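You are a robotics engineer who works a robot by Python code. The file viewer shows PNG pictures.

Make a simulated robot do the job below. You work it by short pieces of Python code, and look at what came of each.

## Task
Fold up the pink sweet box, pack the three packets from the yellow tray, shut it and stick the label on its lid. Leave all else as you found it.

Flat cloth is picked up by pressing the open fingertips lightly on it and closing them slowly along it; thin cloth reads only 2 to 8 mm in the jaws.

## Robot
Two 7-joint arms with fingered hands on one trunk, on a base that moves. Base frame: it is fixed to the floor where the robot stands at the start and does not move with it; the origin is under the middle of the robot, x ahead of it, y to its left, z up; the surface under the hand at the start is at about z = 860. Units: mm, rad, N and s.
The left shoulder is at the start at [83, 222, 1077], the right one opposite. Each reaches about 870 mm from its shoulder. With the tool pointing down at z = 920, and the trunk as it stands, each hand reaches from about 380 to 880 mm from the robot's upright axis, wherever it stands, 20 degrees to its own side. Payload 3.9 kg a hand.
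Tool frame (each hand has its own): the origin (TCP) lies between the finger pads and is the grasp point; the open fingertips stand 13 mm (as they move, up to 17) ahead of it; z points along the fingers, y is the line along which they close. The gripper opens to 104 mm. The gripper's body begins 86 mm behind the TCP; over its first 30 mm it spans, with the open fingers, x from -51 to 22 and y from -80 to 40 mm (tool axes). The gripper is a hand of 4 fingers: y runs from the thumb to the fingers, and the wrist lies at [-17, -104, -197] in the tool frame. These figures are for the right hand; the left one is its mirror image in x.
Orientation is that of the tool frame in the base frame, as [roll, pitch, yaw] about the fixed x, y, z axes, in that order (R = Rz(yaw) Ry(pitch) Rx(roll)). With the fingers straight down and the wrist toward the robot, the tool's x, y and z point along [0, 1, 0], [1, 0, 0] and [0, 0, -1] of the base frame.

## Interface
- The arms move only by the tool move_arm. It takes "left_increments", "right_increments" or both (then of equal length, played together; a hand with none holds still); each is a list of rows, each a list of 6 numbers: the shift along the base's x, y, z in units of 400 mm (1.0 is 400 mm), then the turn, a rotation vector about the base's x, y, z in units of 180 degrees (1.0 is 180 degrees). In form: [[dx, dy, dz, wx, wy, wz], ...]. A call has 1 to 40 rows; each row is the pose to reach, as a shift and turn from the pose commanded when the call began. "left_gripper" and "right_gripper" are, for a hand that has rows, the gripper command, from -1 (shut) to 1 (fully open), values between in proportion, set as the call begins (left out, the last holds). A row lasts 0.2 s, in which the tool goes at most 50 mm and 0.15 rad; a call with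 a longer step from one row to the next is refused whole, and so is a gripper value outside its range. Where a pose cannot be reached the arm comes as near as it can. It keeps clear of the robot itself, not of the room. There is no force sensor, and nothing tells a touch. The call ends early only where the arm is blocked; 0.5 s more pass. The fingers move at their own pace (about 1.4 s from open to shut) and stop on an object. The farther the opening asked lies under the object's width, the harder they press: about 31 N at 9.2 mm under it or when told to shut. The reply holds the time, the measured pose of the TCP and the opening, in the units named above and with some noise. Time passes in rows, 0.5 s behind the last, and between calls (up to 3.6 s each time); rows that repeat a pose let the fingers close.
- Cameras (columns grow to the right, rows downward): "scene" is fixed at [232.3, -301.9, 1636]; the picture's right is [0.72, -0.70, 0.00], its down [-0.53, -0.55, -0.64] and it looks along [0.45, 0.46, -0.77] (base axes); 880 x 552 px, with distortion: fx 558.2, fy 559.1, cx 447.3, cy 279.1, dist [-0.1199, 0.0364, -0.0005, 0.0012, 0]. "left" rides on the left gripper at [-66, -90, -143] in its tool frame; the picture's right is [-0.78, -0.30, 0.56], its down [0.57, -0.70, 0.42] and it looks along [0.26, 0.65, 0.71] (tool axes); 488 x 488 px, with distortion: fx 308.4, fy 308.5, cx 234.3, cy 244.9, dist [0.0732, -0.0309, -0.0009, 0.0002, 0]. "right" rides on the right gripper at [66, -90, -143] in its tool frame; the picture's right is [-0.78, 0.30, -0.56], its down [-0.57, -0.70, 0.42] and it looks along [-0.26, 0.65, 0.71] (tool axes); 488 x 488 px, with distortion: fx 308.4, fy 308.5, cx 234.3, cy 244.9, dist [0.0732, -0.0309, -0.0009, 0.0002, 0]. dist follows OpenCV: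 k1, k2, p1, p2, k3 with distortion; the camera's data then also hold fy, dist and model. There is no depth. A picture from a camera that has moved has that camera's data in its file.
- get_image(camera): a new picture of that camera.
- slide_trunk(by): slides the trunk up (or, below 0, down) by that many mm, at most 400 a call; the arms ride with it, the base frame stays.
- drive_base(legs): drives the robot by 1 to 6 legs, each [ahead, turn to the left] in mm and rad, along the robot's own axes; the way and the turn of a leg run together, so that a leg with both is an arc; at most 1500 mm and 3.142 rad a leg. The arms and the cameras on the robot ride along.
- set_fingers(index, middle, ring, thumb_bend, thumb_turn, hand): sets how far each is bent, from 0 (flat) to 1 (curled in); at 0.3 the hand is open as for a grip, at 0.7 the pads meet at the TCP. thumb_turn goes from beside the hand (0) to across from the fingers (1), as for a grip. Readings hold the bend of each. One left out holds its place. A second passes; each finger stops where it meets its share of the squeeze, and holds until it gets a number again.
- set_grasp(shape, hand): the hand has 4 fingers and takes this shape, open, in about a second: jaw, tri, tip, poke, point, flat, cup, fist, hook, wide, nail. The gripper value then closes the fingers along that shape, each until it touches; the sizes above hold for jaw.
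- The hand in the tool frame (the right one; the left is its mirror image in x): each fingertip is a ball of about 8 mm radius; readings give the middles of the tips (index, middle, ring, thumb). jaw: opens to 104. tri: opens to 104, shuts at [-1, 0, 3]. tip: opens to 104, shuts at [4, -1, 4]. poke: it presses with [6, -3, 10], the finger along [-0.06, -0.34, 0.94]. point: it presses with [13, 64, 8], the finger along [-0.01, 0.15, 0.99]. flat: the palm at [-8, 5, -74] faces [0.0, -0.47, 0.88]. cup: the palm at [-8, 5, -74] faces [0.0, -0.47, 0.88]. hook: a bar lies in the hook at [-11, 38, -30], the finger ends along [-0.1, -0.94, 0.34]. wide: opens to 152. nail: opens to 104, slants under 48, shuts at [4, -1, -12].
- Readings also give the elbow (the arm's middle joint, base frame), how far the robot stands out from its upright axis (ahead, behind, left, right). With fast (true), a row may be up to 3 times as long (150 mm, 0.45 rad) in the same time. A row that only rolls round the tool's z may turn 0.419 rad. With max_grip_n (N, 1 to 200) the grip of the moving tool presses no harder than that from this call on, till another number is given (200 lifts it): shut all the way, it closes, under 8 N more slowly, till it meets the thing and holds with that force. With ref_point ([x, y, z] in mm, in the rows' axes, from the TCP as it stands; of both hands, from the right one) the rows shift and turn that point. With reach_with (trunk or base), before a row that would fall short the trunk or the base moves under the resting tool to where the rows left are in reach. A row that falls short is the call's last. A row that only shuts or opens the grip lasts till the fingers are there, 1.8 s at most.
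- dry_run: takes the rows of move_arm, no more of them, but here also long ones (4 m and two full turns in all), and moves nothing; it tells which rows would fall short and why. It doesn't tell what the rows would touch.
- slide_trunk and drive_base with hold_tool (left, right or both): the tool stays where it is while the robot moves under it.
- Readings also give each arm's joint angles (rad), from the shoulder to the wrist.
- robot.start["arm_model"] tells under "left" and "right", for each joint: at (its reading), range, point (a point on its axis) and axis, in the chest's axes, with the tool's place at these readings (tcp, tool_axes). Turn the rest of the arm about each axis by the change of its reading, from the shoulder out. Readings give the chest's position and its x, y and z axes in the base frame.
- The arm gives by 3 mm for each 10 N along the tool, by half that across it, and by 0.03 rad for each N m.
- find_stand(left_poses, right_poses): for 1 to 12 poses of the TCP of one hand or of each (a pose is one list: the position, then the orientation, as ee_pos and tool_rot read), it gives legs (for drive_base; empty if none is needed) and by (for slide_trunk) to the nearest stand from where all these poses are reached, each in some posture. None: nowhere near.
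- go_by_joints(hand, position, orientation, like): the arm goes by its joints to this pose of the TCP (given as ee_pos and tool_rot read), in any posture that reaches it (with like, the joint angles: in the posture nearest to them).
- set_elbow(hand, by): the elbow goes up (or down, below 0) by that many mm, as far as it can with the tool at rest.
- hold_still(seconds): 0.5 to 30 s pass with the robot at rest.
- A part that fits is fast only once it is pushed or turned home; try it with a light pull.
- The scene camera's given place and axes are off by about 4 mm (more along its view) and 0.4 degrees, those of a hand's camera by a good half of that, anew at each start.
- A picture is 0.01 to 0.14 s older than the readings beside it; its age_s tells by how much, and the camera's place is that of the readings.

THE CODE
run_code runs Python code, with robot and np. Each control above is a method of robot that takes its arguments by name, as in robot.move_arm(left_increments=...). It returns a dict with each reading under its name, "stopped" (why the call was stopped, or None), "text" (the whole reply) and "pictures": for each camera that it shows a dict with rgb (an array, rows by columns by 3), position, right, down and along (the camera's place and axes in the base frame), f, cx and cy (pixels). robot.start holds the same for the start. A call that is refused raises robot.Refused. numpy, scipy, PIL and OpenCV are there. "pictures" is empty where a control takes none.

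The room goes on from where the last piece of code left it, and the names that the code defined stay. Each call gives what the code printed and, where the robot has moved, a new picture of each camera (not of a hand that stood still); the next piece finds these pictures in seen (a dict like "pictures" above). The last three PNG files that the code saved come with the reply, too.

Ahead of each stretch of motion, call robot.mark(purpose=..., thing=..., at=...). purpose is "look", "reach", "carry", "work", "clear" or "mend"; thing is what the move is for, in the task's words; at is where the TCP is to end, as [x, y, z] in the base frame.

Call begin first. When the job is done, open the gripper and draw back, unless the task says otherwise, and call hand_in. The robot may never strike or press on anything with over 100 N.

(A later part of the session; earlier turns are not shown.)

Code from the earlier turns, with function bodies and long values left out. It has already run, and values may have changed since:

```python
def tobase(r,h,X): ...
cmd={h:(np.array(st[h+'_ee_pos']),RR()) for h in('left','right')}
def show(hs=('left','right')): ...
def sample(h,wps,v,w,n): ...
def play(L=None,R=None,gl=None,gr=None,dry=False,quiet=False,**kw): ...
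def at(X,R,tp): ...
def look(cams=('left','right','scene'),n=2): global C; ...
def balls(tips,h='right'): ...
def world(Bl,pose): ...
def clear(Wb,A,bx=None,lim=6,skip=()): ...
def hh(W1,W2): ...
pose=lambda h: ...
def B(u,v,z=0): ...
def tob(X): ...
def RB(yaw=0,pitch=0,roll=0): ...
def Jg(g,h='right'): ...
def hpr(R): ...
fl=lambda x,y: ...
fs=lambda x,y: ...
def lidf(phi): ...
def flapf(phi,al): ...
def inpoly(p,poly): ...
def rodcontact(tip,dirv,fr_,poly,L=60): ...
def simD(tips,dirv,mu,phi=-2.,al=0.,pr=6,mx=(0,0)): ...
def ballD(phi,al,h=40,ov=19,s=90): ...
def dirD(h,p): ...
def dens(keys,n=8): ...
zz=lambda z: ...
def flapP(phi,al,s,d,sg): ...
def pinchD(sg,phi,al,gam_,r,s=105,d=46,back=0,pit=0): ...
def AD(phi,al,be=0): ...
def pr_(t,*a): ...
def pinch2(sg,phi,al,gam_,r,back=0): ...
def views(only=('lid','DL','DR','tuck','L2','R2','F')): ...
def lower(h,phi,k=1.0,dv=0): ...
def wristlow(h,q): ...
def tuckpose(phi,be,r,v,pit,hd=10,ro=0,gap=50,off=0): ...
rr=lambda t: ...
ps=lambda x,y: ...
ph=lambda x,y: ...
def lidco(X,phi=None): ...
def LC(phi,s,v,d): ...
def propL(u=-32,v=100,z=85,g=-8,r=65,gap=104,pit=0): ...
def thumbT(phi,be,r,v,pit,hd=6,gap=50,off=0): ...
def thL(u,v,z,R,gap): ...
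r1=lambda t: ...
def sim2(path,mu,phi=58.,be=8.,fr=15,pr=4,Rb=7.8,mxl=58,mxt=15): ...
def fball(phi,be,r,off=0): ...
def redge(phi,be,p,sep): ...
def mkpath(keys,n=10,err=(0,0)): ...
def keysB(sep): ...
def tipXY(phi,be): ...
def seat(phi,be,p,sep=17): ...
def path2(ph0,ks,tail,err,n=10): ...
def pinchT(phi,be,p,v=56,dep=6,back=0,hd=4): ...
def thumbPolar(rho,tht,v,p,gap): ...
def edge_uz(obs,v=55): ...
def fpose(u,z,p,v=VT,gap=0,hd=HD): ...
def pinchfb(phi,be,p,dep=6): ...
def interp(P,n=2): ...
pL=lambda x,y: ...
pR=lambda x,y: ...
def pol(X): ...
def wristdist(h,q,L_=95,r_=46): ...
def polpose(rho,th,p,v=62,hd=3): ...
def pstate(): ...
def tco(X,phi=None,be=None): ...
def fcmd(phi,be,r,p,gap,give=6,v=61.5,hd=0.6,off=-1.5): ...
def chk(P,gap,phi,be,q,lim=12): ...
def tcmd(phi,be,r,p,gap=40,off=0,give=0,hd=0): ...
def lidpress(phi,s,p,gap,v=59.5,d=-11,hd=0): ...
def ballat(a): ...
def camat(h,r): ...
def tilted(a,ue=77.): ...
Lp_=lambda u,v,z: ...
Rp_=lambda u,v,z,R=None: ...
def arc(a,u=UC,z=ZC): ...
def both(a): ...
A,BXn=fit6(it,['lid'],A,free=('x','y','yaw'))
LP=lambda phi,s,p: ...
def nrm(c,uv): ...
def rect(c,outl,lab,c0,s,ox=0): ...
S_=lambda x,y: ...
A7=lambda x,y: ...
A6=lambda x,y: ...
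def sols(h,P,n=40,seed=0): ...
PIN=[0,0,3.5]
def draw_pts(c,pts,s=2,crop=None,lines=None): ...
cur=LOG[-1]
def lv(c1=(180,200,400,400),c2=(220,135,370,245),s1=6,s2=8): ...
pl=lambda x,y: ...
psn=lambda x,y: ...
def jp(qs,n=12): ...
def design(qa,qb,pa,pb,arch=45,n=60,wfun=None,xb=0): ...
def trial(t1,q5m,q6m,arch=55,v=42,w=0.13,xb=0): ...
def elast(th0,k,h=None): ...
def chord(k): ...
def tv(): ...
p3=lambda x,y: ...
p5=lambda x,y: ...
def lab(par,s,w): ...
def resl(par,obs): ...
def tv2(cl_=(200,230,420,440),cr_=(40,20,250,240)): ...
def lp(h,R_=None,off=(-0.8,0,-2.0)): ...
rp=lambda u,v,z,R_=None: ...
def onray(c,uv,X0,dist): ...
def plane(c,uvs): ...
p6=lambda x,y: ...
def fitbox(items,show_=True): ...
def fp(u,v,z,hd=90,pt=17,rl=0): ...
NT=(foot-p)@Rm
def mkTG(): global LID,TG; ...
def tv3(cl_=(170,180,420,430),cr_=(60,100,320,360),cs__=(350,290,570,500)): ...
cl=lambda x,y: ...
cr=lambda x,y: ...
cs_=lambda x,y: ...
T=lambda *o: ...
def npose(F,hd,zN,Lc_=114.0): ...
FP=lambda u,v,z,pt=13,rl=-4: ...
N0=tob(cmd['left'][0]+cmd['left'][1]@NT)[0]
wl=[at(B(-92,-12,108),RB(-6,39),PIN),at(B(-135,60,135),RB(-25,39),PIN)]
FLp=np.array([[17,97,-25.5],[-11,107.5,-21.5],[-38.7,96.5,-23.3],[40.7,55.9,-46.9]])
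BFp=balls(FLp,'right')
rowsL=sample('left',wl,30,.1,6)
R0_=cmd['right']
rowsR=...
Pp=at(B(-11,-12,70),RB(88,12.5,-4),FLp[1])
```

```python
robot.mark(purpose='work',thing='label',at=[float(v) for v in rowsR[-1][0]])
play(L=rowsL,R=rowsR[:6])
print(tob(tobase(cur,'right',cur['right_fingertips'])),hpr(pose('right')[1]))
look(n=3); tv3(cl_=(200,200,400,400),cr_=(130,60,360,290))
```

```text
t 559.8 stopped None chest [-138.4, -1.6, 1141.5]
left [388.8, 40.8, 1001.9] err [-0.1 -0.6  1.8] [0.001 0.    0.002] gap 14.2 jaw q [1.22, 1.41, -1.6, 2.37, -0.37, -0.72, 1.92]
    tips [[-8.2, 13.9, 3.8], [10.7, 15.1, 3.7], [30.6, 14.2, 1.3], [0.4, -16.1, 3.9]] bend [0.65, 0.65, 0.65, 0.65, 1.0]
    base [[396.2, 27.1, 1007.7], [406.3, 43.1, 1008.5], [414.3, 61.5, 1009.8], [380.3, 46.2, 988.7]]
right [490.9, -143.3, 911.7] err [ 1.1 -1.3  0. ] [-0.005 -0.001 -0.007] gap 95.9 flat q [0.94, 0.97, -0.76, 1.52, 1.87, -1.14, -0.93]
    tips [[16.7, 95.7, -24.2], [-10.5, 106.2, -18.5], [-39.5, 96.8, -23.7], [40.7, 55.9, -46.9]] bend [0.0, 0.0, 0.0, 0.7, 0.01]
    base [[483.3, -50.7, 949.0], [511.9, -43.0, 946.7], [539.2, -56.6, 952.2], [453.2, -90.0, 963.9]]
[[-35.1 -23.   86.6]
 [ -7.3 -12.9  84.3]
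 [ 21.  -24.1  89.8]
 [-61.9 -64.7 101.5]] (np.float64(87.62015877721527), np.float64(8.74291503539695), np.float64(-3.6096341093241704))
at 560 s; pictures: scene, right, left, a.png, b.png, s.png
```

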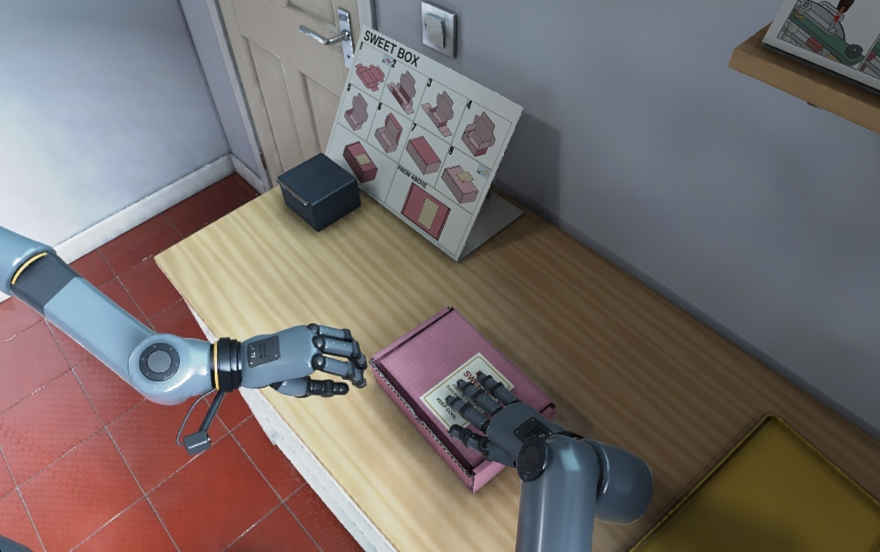

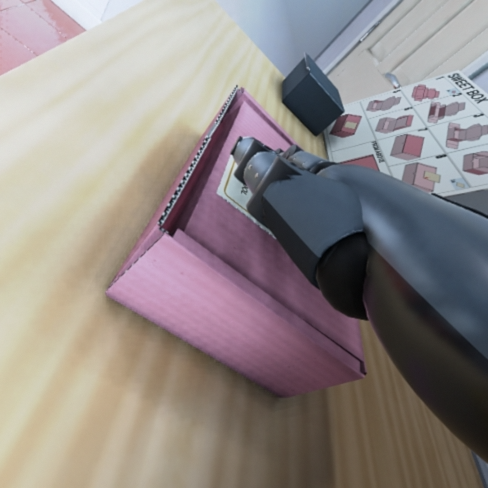

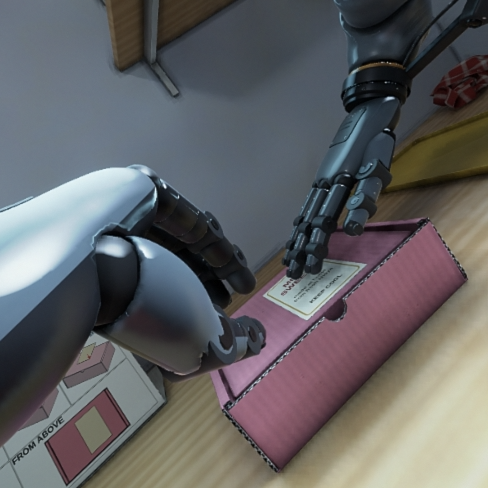

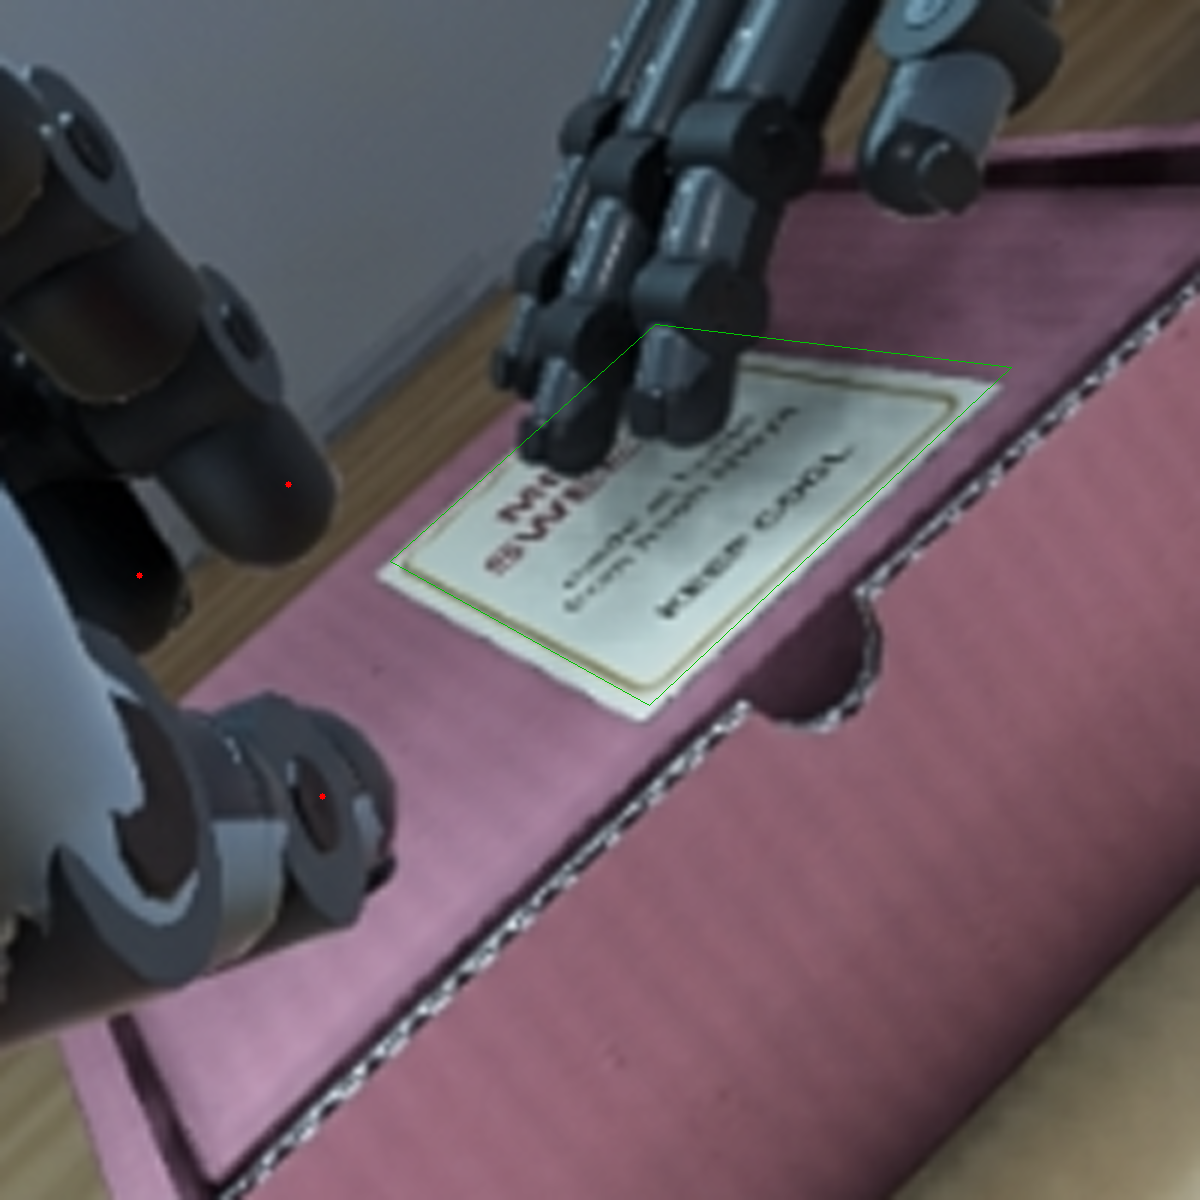

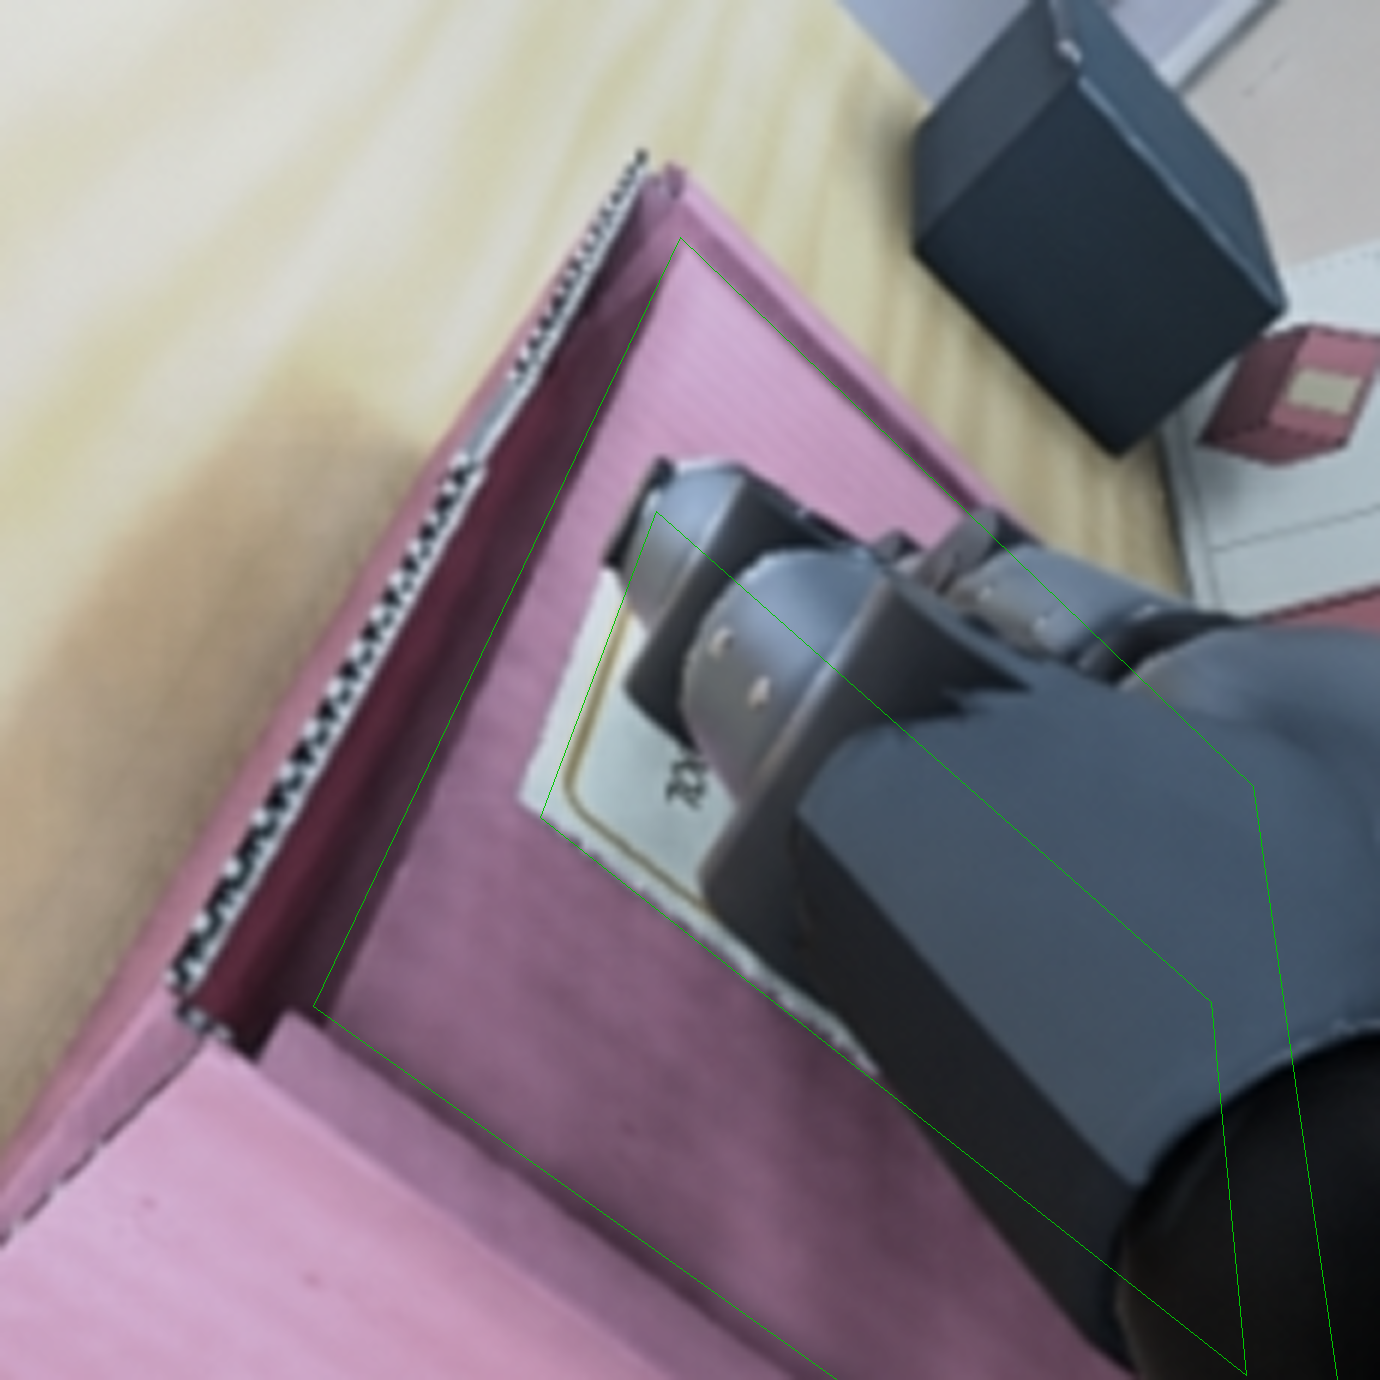

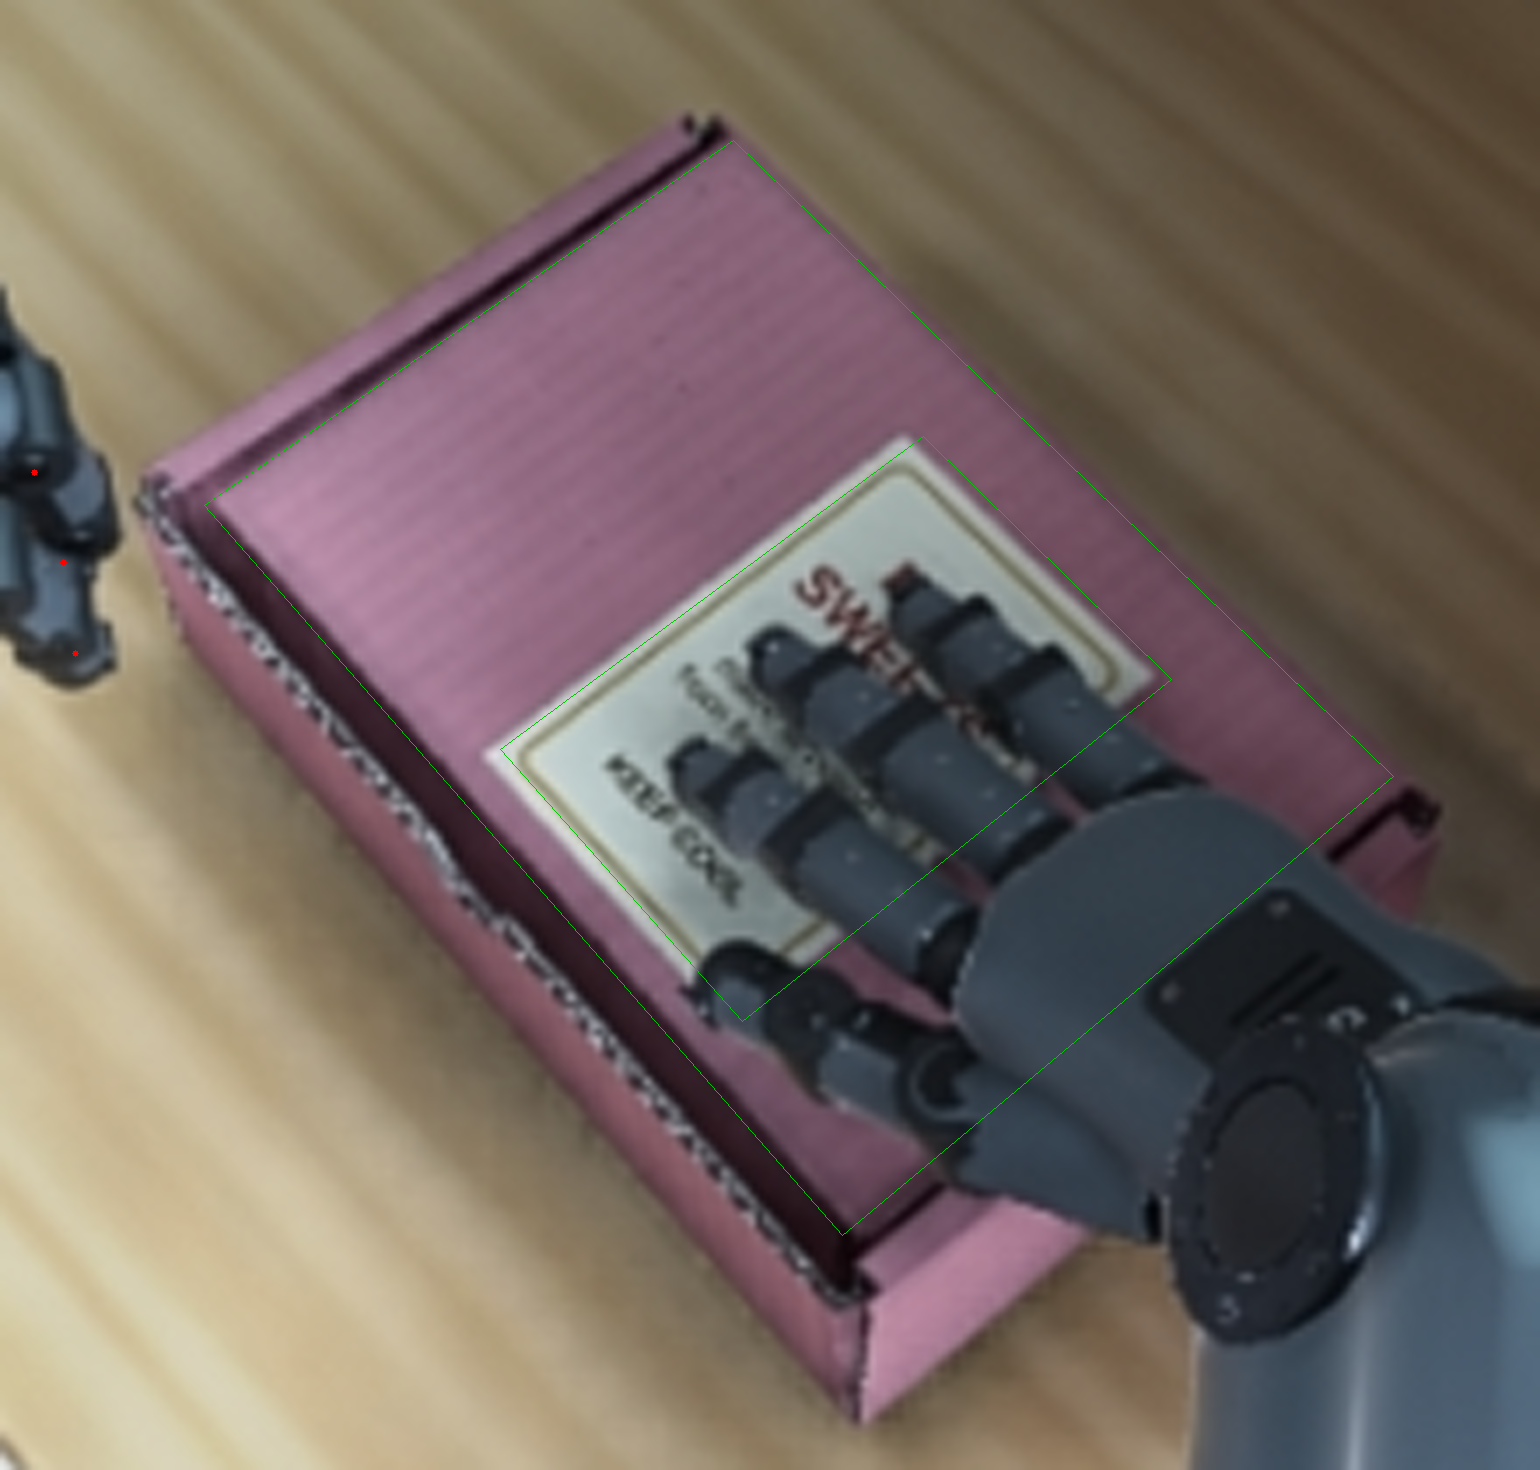

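```python
zc=lambda u:65.5+u*0.059+8
DP=lambda u,v,dz,pt=-6:FP(u,v,zc(u)+dz,pt,-3.5)
Pp=at(B(-38,-38,zc(-38)-2),RB(88,-3,-4),FLp[1]); print(tob(FLp@Pp[1].T+Pp[0]).tolist(),clear(world(BFp,Pp),A,lim=15))
rowsR=[DP(-6,-8,12,3),DP(-3,-4,11,-2),DP(-1,0,9),DP(-1,0,0),DP(-1,0,-9),DP(-1,0,-17),DP(-1,0,-17)]
print(play(R=rowsR+[DP(38,0,-17),DP(38,-38,-17),DP(-38,-38,-17)],dry=True))
robot.mark(purpose='work',thing='label',at=[float(v) for v in rowsR[-1][0]])
play(R=rowsR)
print(tob(tobase(cur,'right',cur['right_fingertips'])),hpr(pose('right')[1]))
look(n=3); tv3(cl_=(200,200,400,400),cr_=(130,60,360,290))
```

```text
[[-66.6, -47.3, 71.8], [-38.0, -38.0, 69.3], [-10.9, -49.8, 73.6], [-93.3, -86.3, 93.6]] {'F': ('indexT', 1.8), 'lid': ('middleT', -8.5), 'tuck': ('indexT', -4.8)}
every row is in reach
True
t 561.7 stopped None chest [-139.6, -1.4, 1139.9]
right [496.5, -136.2, 917.6] err [ 0.  -0.1  7. ] [ 0.028 -0.016 -0.003] gap 0.0 flat q [1.1, 0.92, -0.91, 1.52, 1.71, -1.22, -0.76]
    tips [[17.2, 96.2, -25.2], [-11.4, 108.4, -24.5], [-39.1, 97.9, -24.8], [40.7, 55.9, -46.9]] bend [0.0, 0.0, 0.0, 0.7, 0.01]
    base [[490.2, -36.9, 934.2], [520.1, -28.4, 934.8], [546.2, -42.1, 937.9], [460.4, -72.0, 957.1]]
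[[-29.4  -8.6  71.8]
 [ -0.3   2.4  72.4]
 [ 26.8  -9.1  75.5]
 [-56.2 -46.1  94.7]] (np.float64(87.73475033624142), np.float64(-4.273844233376505), np.float64(-4.239887683968096))
at 562 s; pictures: scene, right, a.png, b.png, s.png
```

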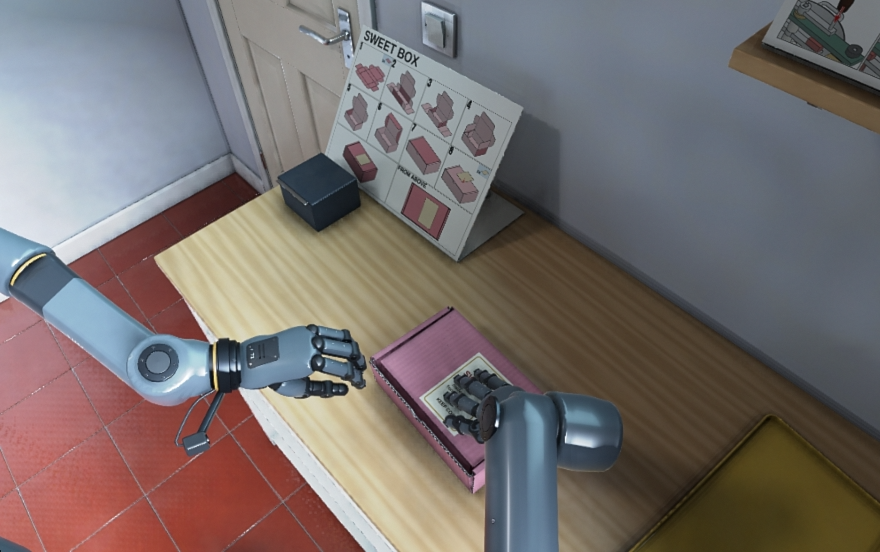

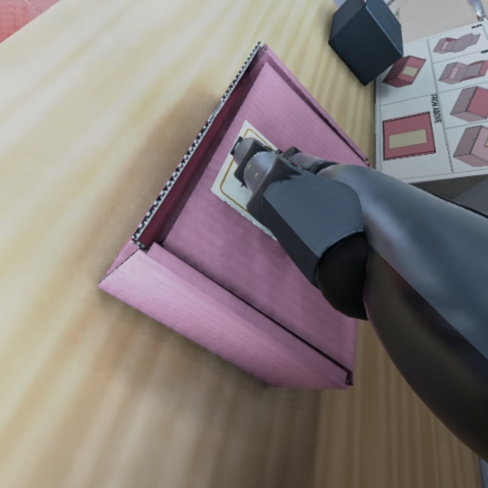

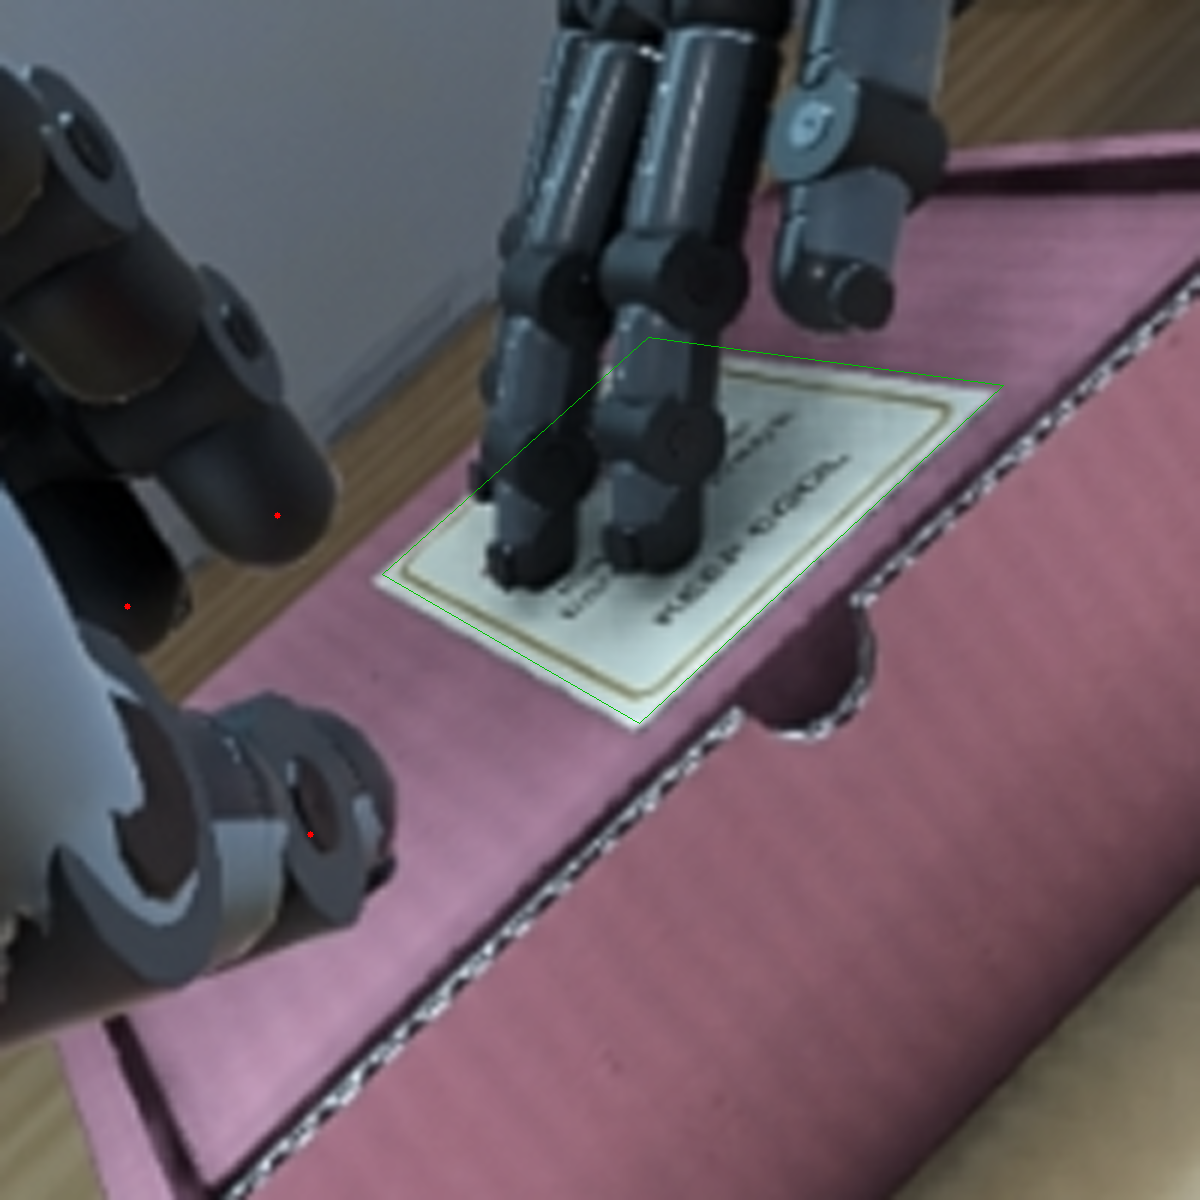

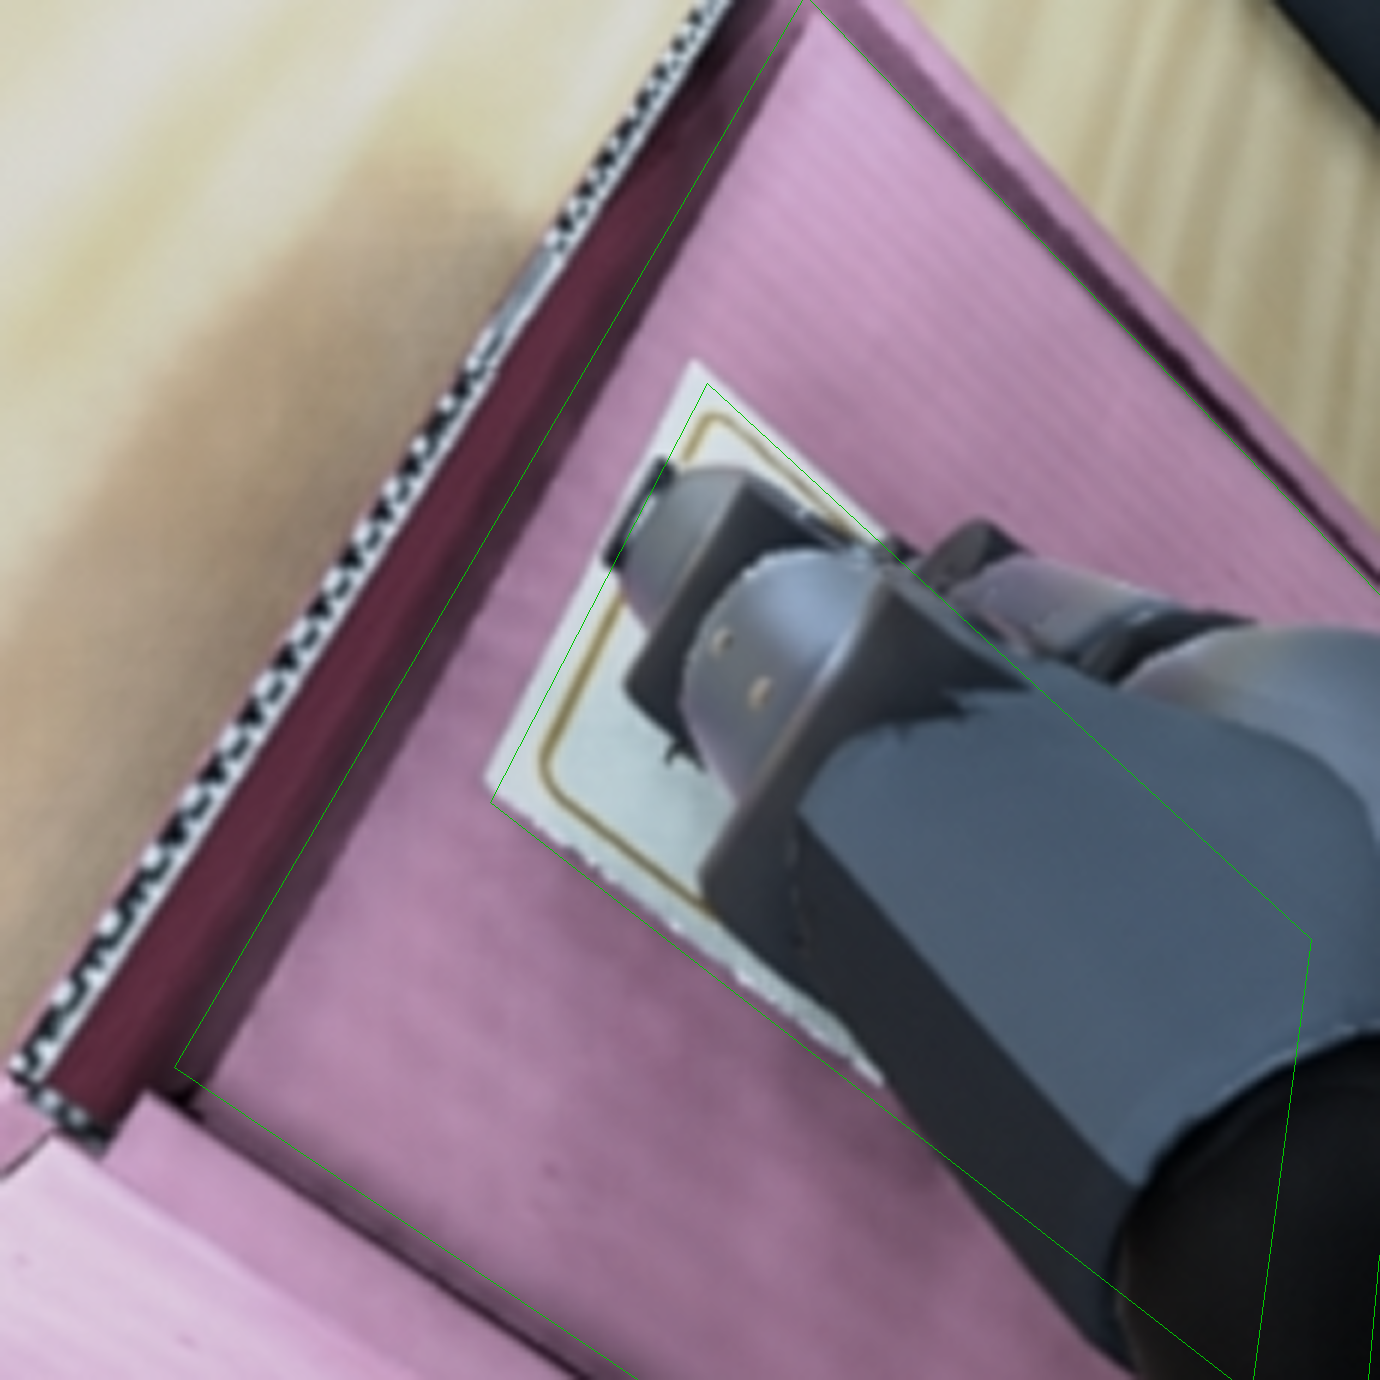

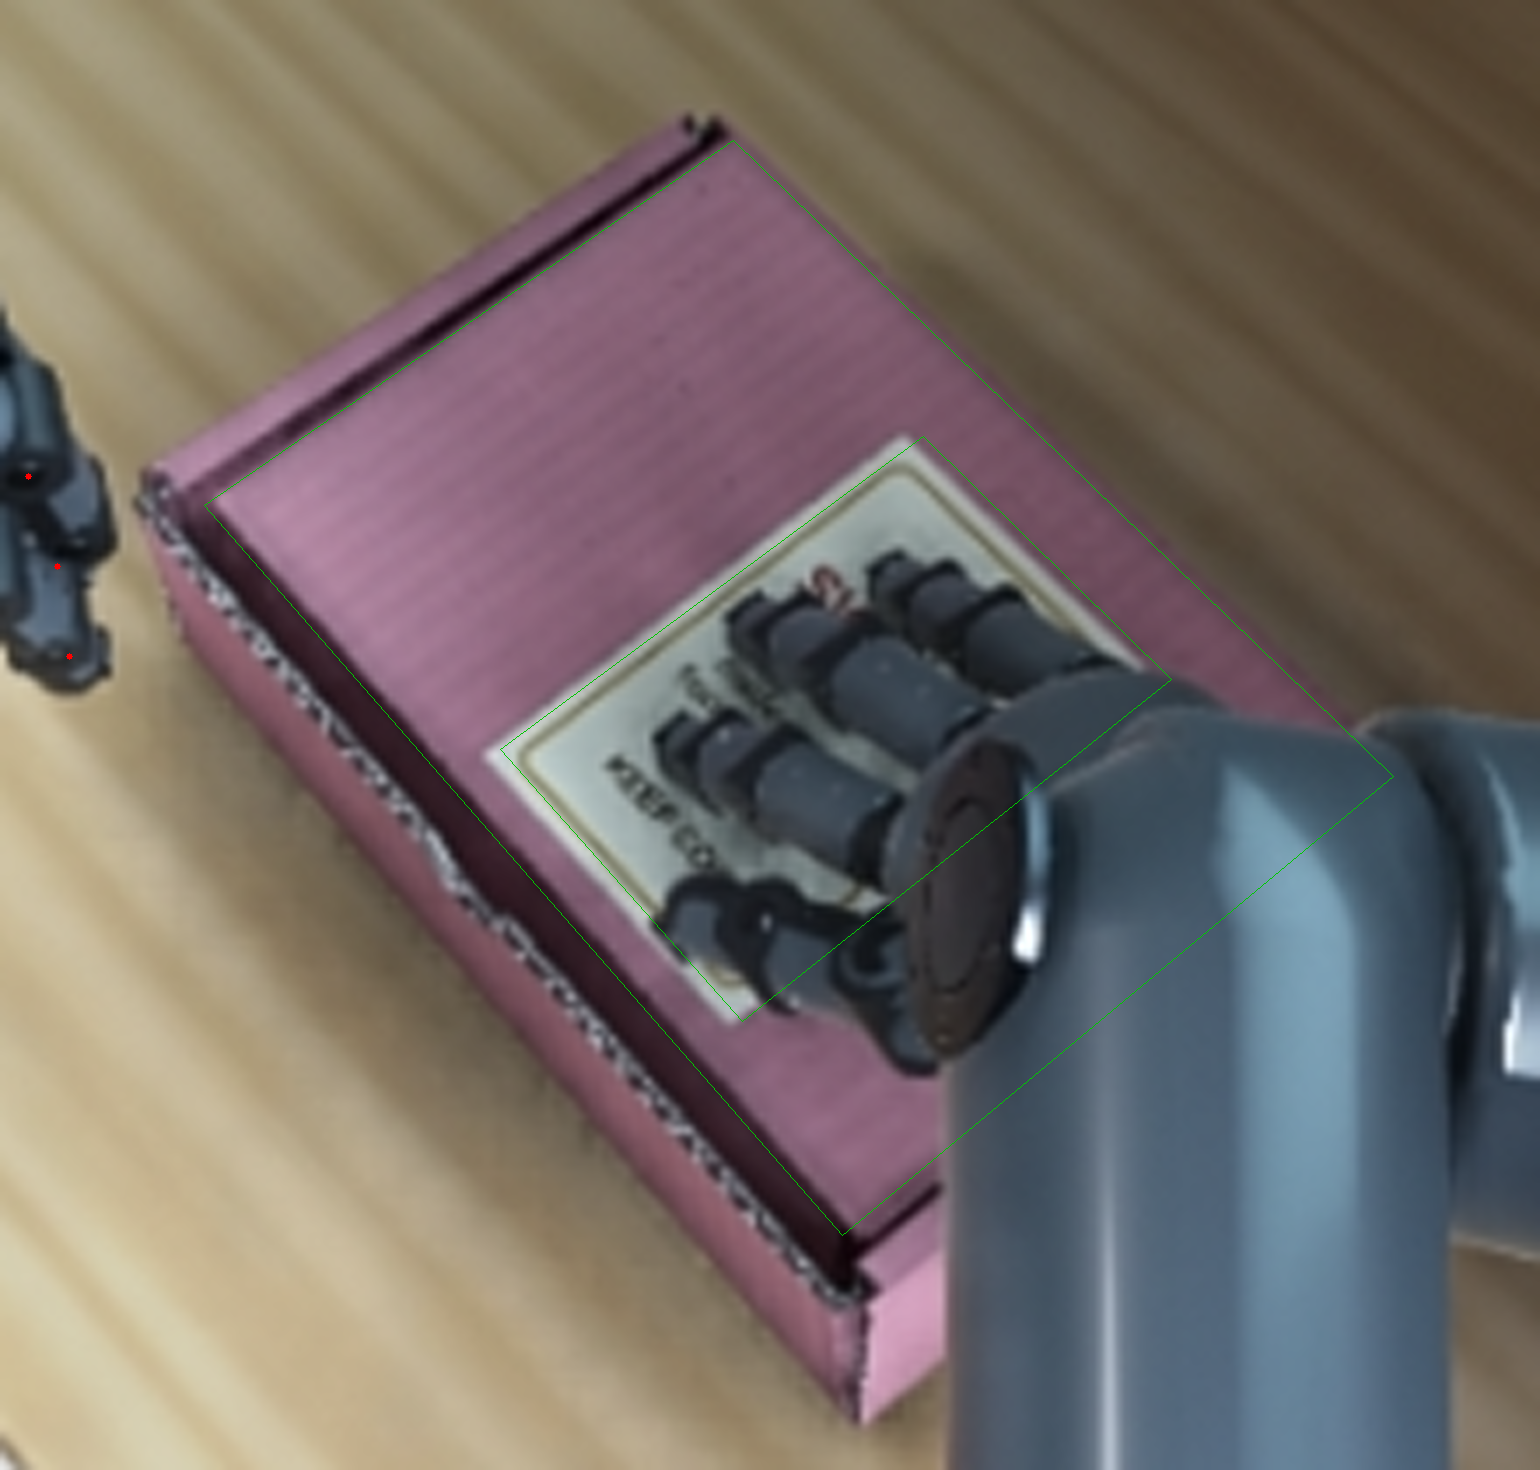

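```python
DQ=lambda u,v,dz,pt=-8,rl=-3.5:FP(u,v,zc(u)+dz,pt,rl)
spots=[(-1,-38,-8,-3.5),(-35,-38,-11,3),(-35,0,-11,3),(37,0,-8,-3.5),(37,-38,-8,-3.5)]
def dabs(prev,sp,depth=-25):
    rows=[]
    for s_ in sp:
        u0,v0,p0_,r0=prev; u,v,pt,rl=s_
        rows+=[DQ(u0,v0,-6,p0_,r0),DQ(u0,v0,10,p0_,r0)]
        k=2 if np.hypot(u-u0,v-v0)<50 else 3
        for j in range(1,k+1):
            t=j/k; rows.append(DQ(u0+(u-u0)*t,v0+(v-v0)*t,14 if j<k else 9,p0_+(pt-p0_)*t,r0+(rl-r0)*t))
        rows+=[DQ(u,v,-3,pt,rl),DQ(u,v,-15,pt,rl),DQ(u,v,depth,pt,rl),DQ(u,v,depth,pt,rl)]; prev=s_
    return rows
rows1=[DQ(-1,0,-25,-6),DQ(-1,0,-25,-6)]+dabs((-1,0,-6,-3.5),spots[:2])
print(len(rows1),play(R=rows1,dry=True))
robot.mark(purpose='work',thing='label',at=[float(v) for v in rows1[-1][0]])
play(R=rows1)
print(tob(tobase(cur,'right',cur['right_fingertips'])),hpr(pose('right')[1]))
look(n=3); tv3(cl_=(200,180,420,400),cr_=(130,60,360,290))
```

```text
every row is in reach
18 True
t 565.8 stopped None chest [-142.1, -1.8, 1137.0]
right [460.8, -170.7, 921.3] err [ 1.8  0.6 10.1] [ 0.053 -0.03  -0.011] gap 96.0 flat q [1.1, 1.03, -0.92, 1.58, 1.8, -1.32, -0.73]
    tips [[17.2, 96.2, -25.2], [-11.2, 111.0, -26.5], [-39.2, 99.0, -27.5], [40.7, 55.9, -46.9]] bend [0.0, 0.0, 0.0, 0.7, 0.01]
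    base [[456.7, -70.6, 933.8], [486.7, -59.5, 932.2], [513.0, -74.8, 934.0], [429.4, -104.4, 961.4]]
[[-60.1 -45.   71.4]
 [-31.1 -31.5  69.8]
 [ -3.5 -44.4  71.6]
 [-84.3 -81.   99. ]] (np.float64(87.50556721818909), np.float64(-7.768886783674556), np.float64(1.6615776058793825))
at 566 s; pictures: scene, right, a.png, b.png, s.png
```

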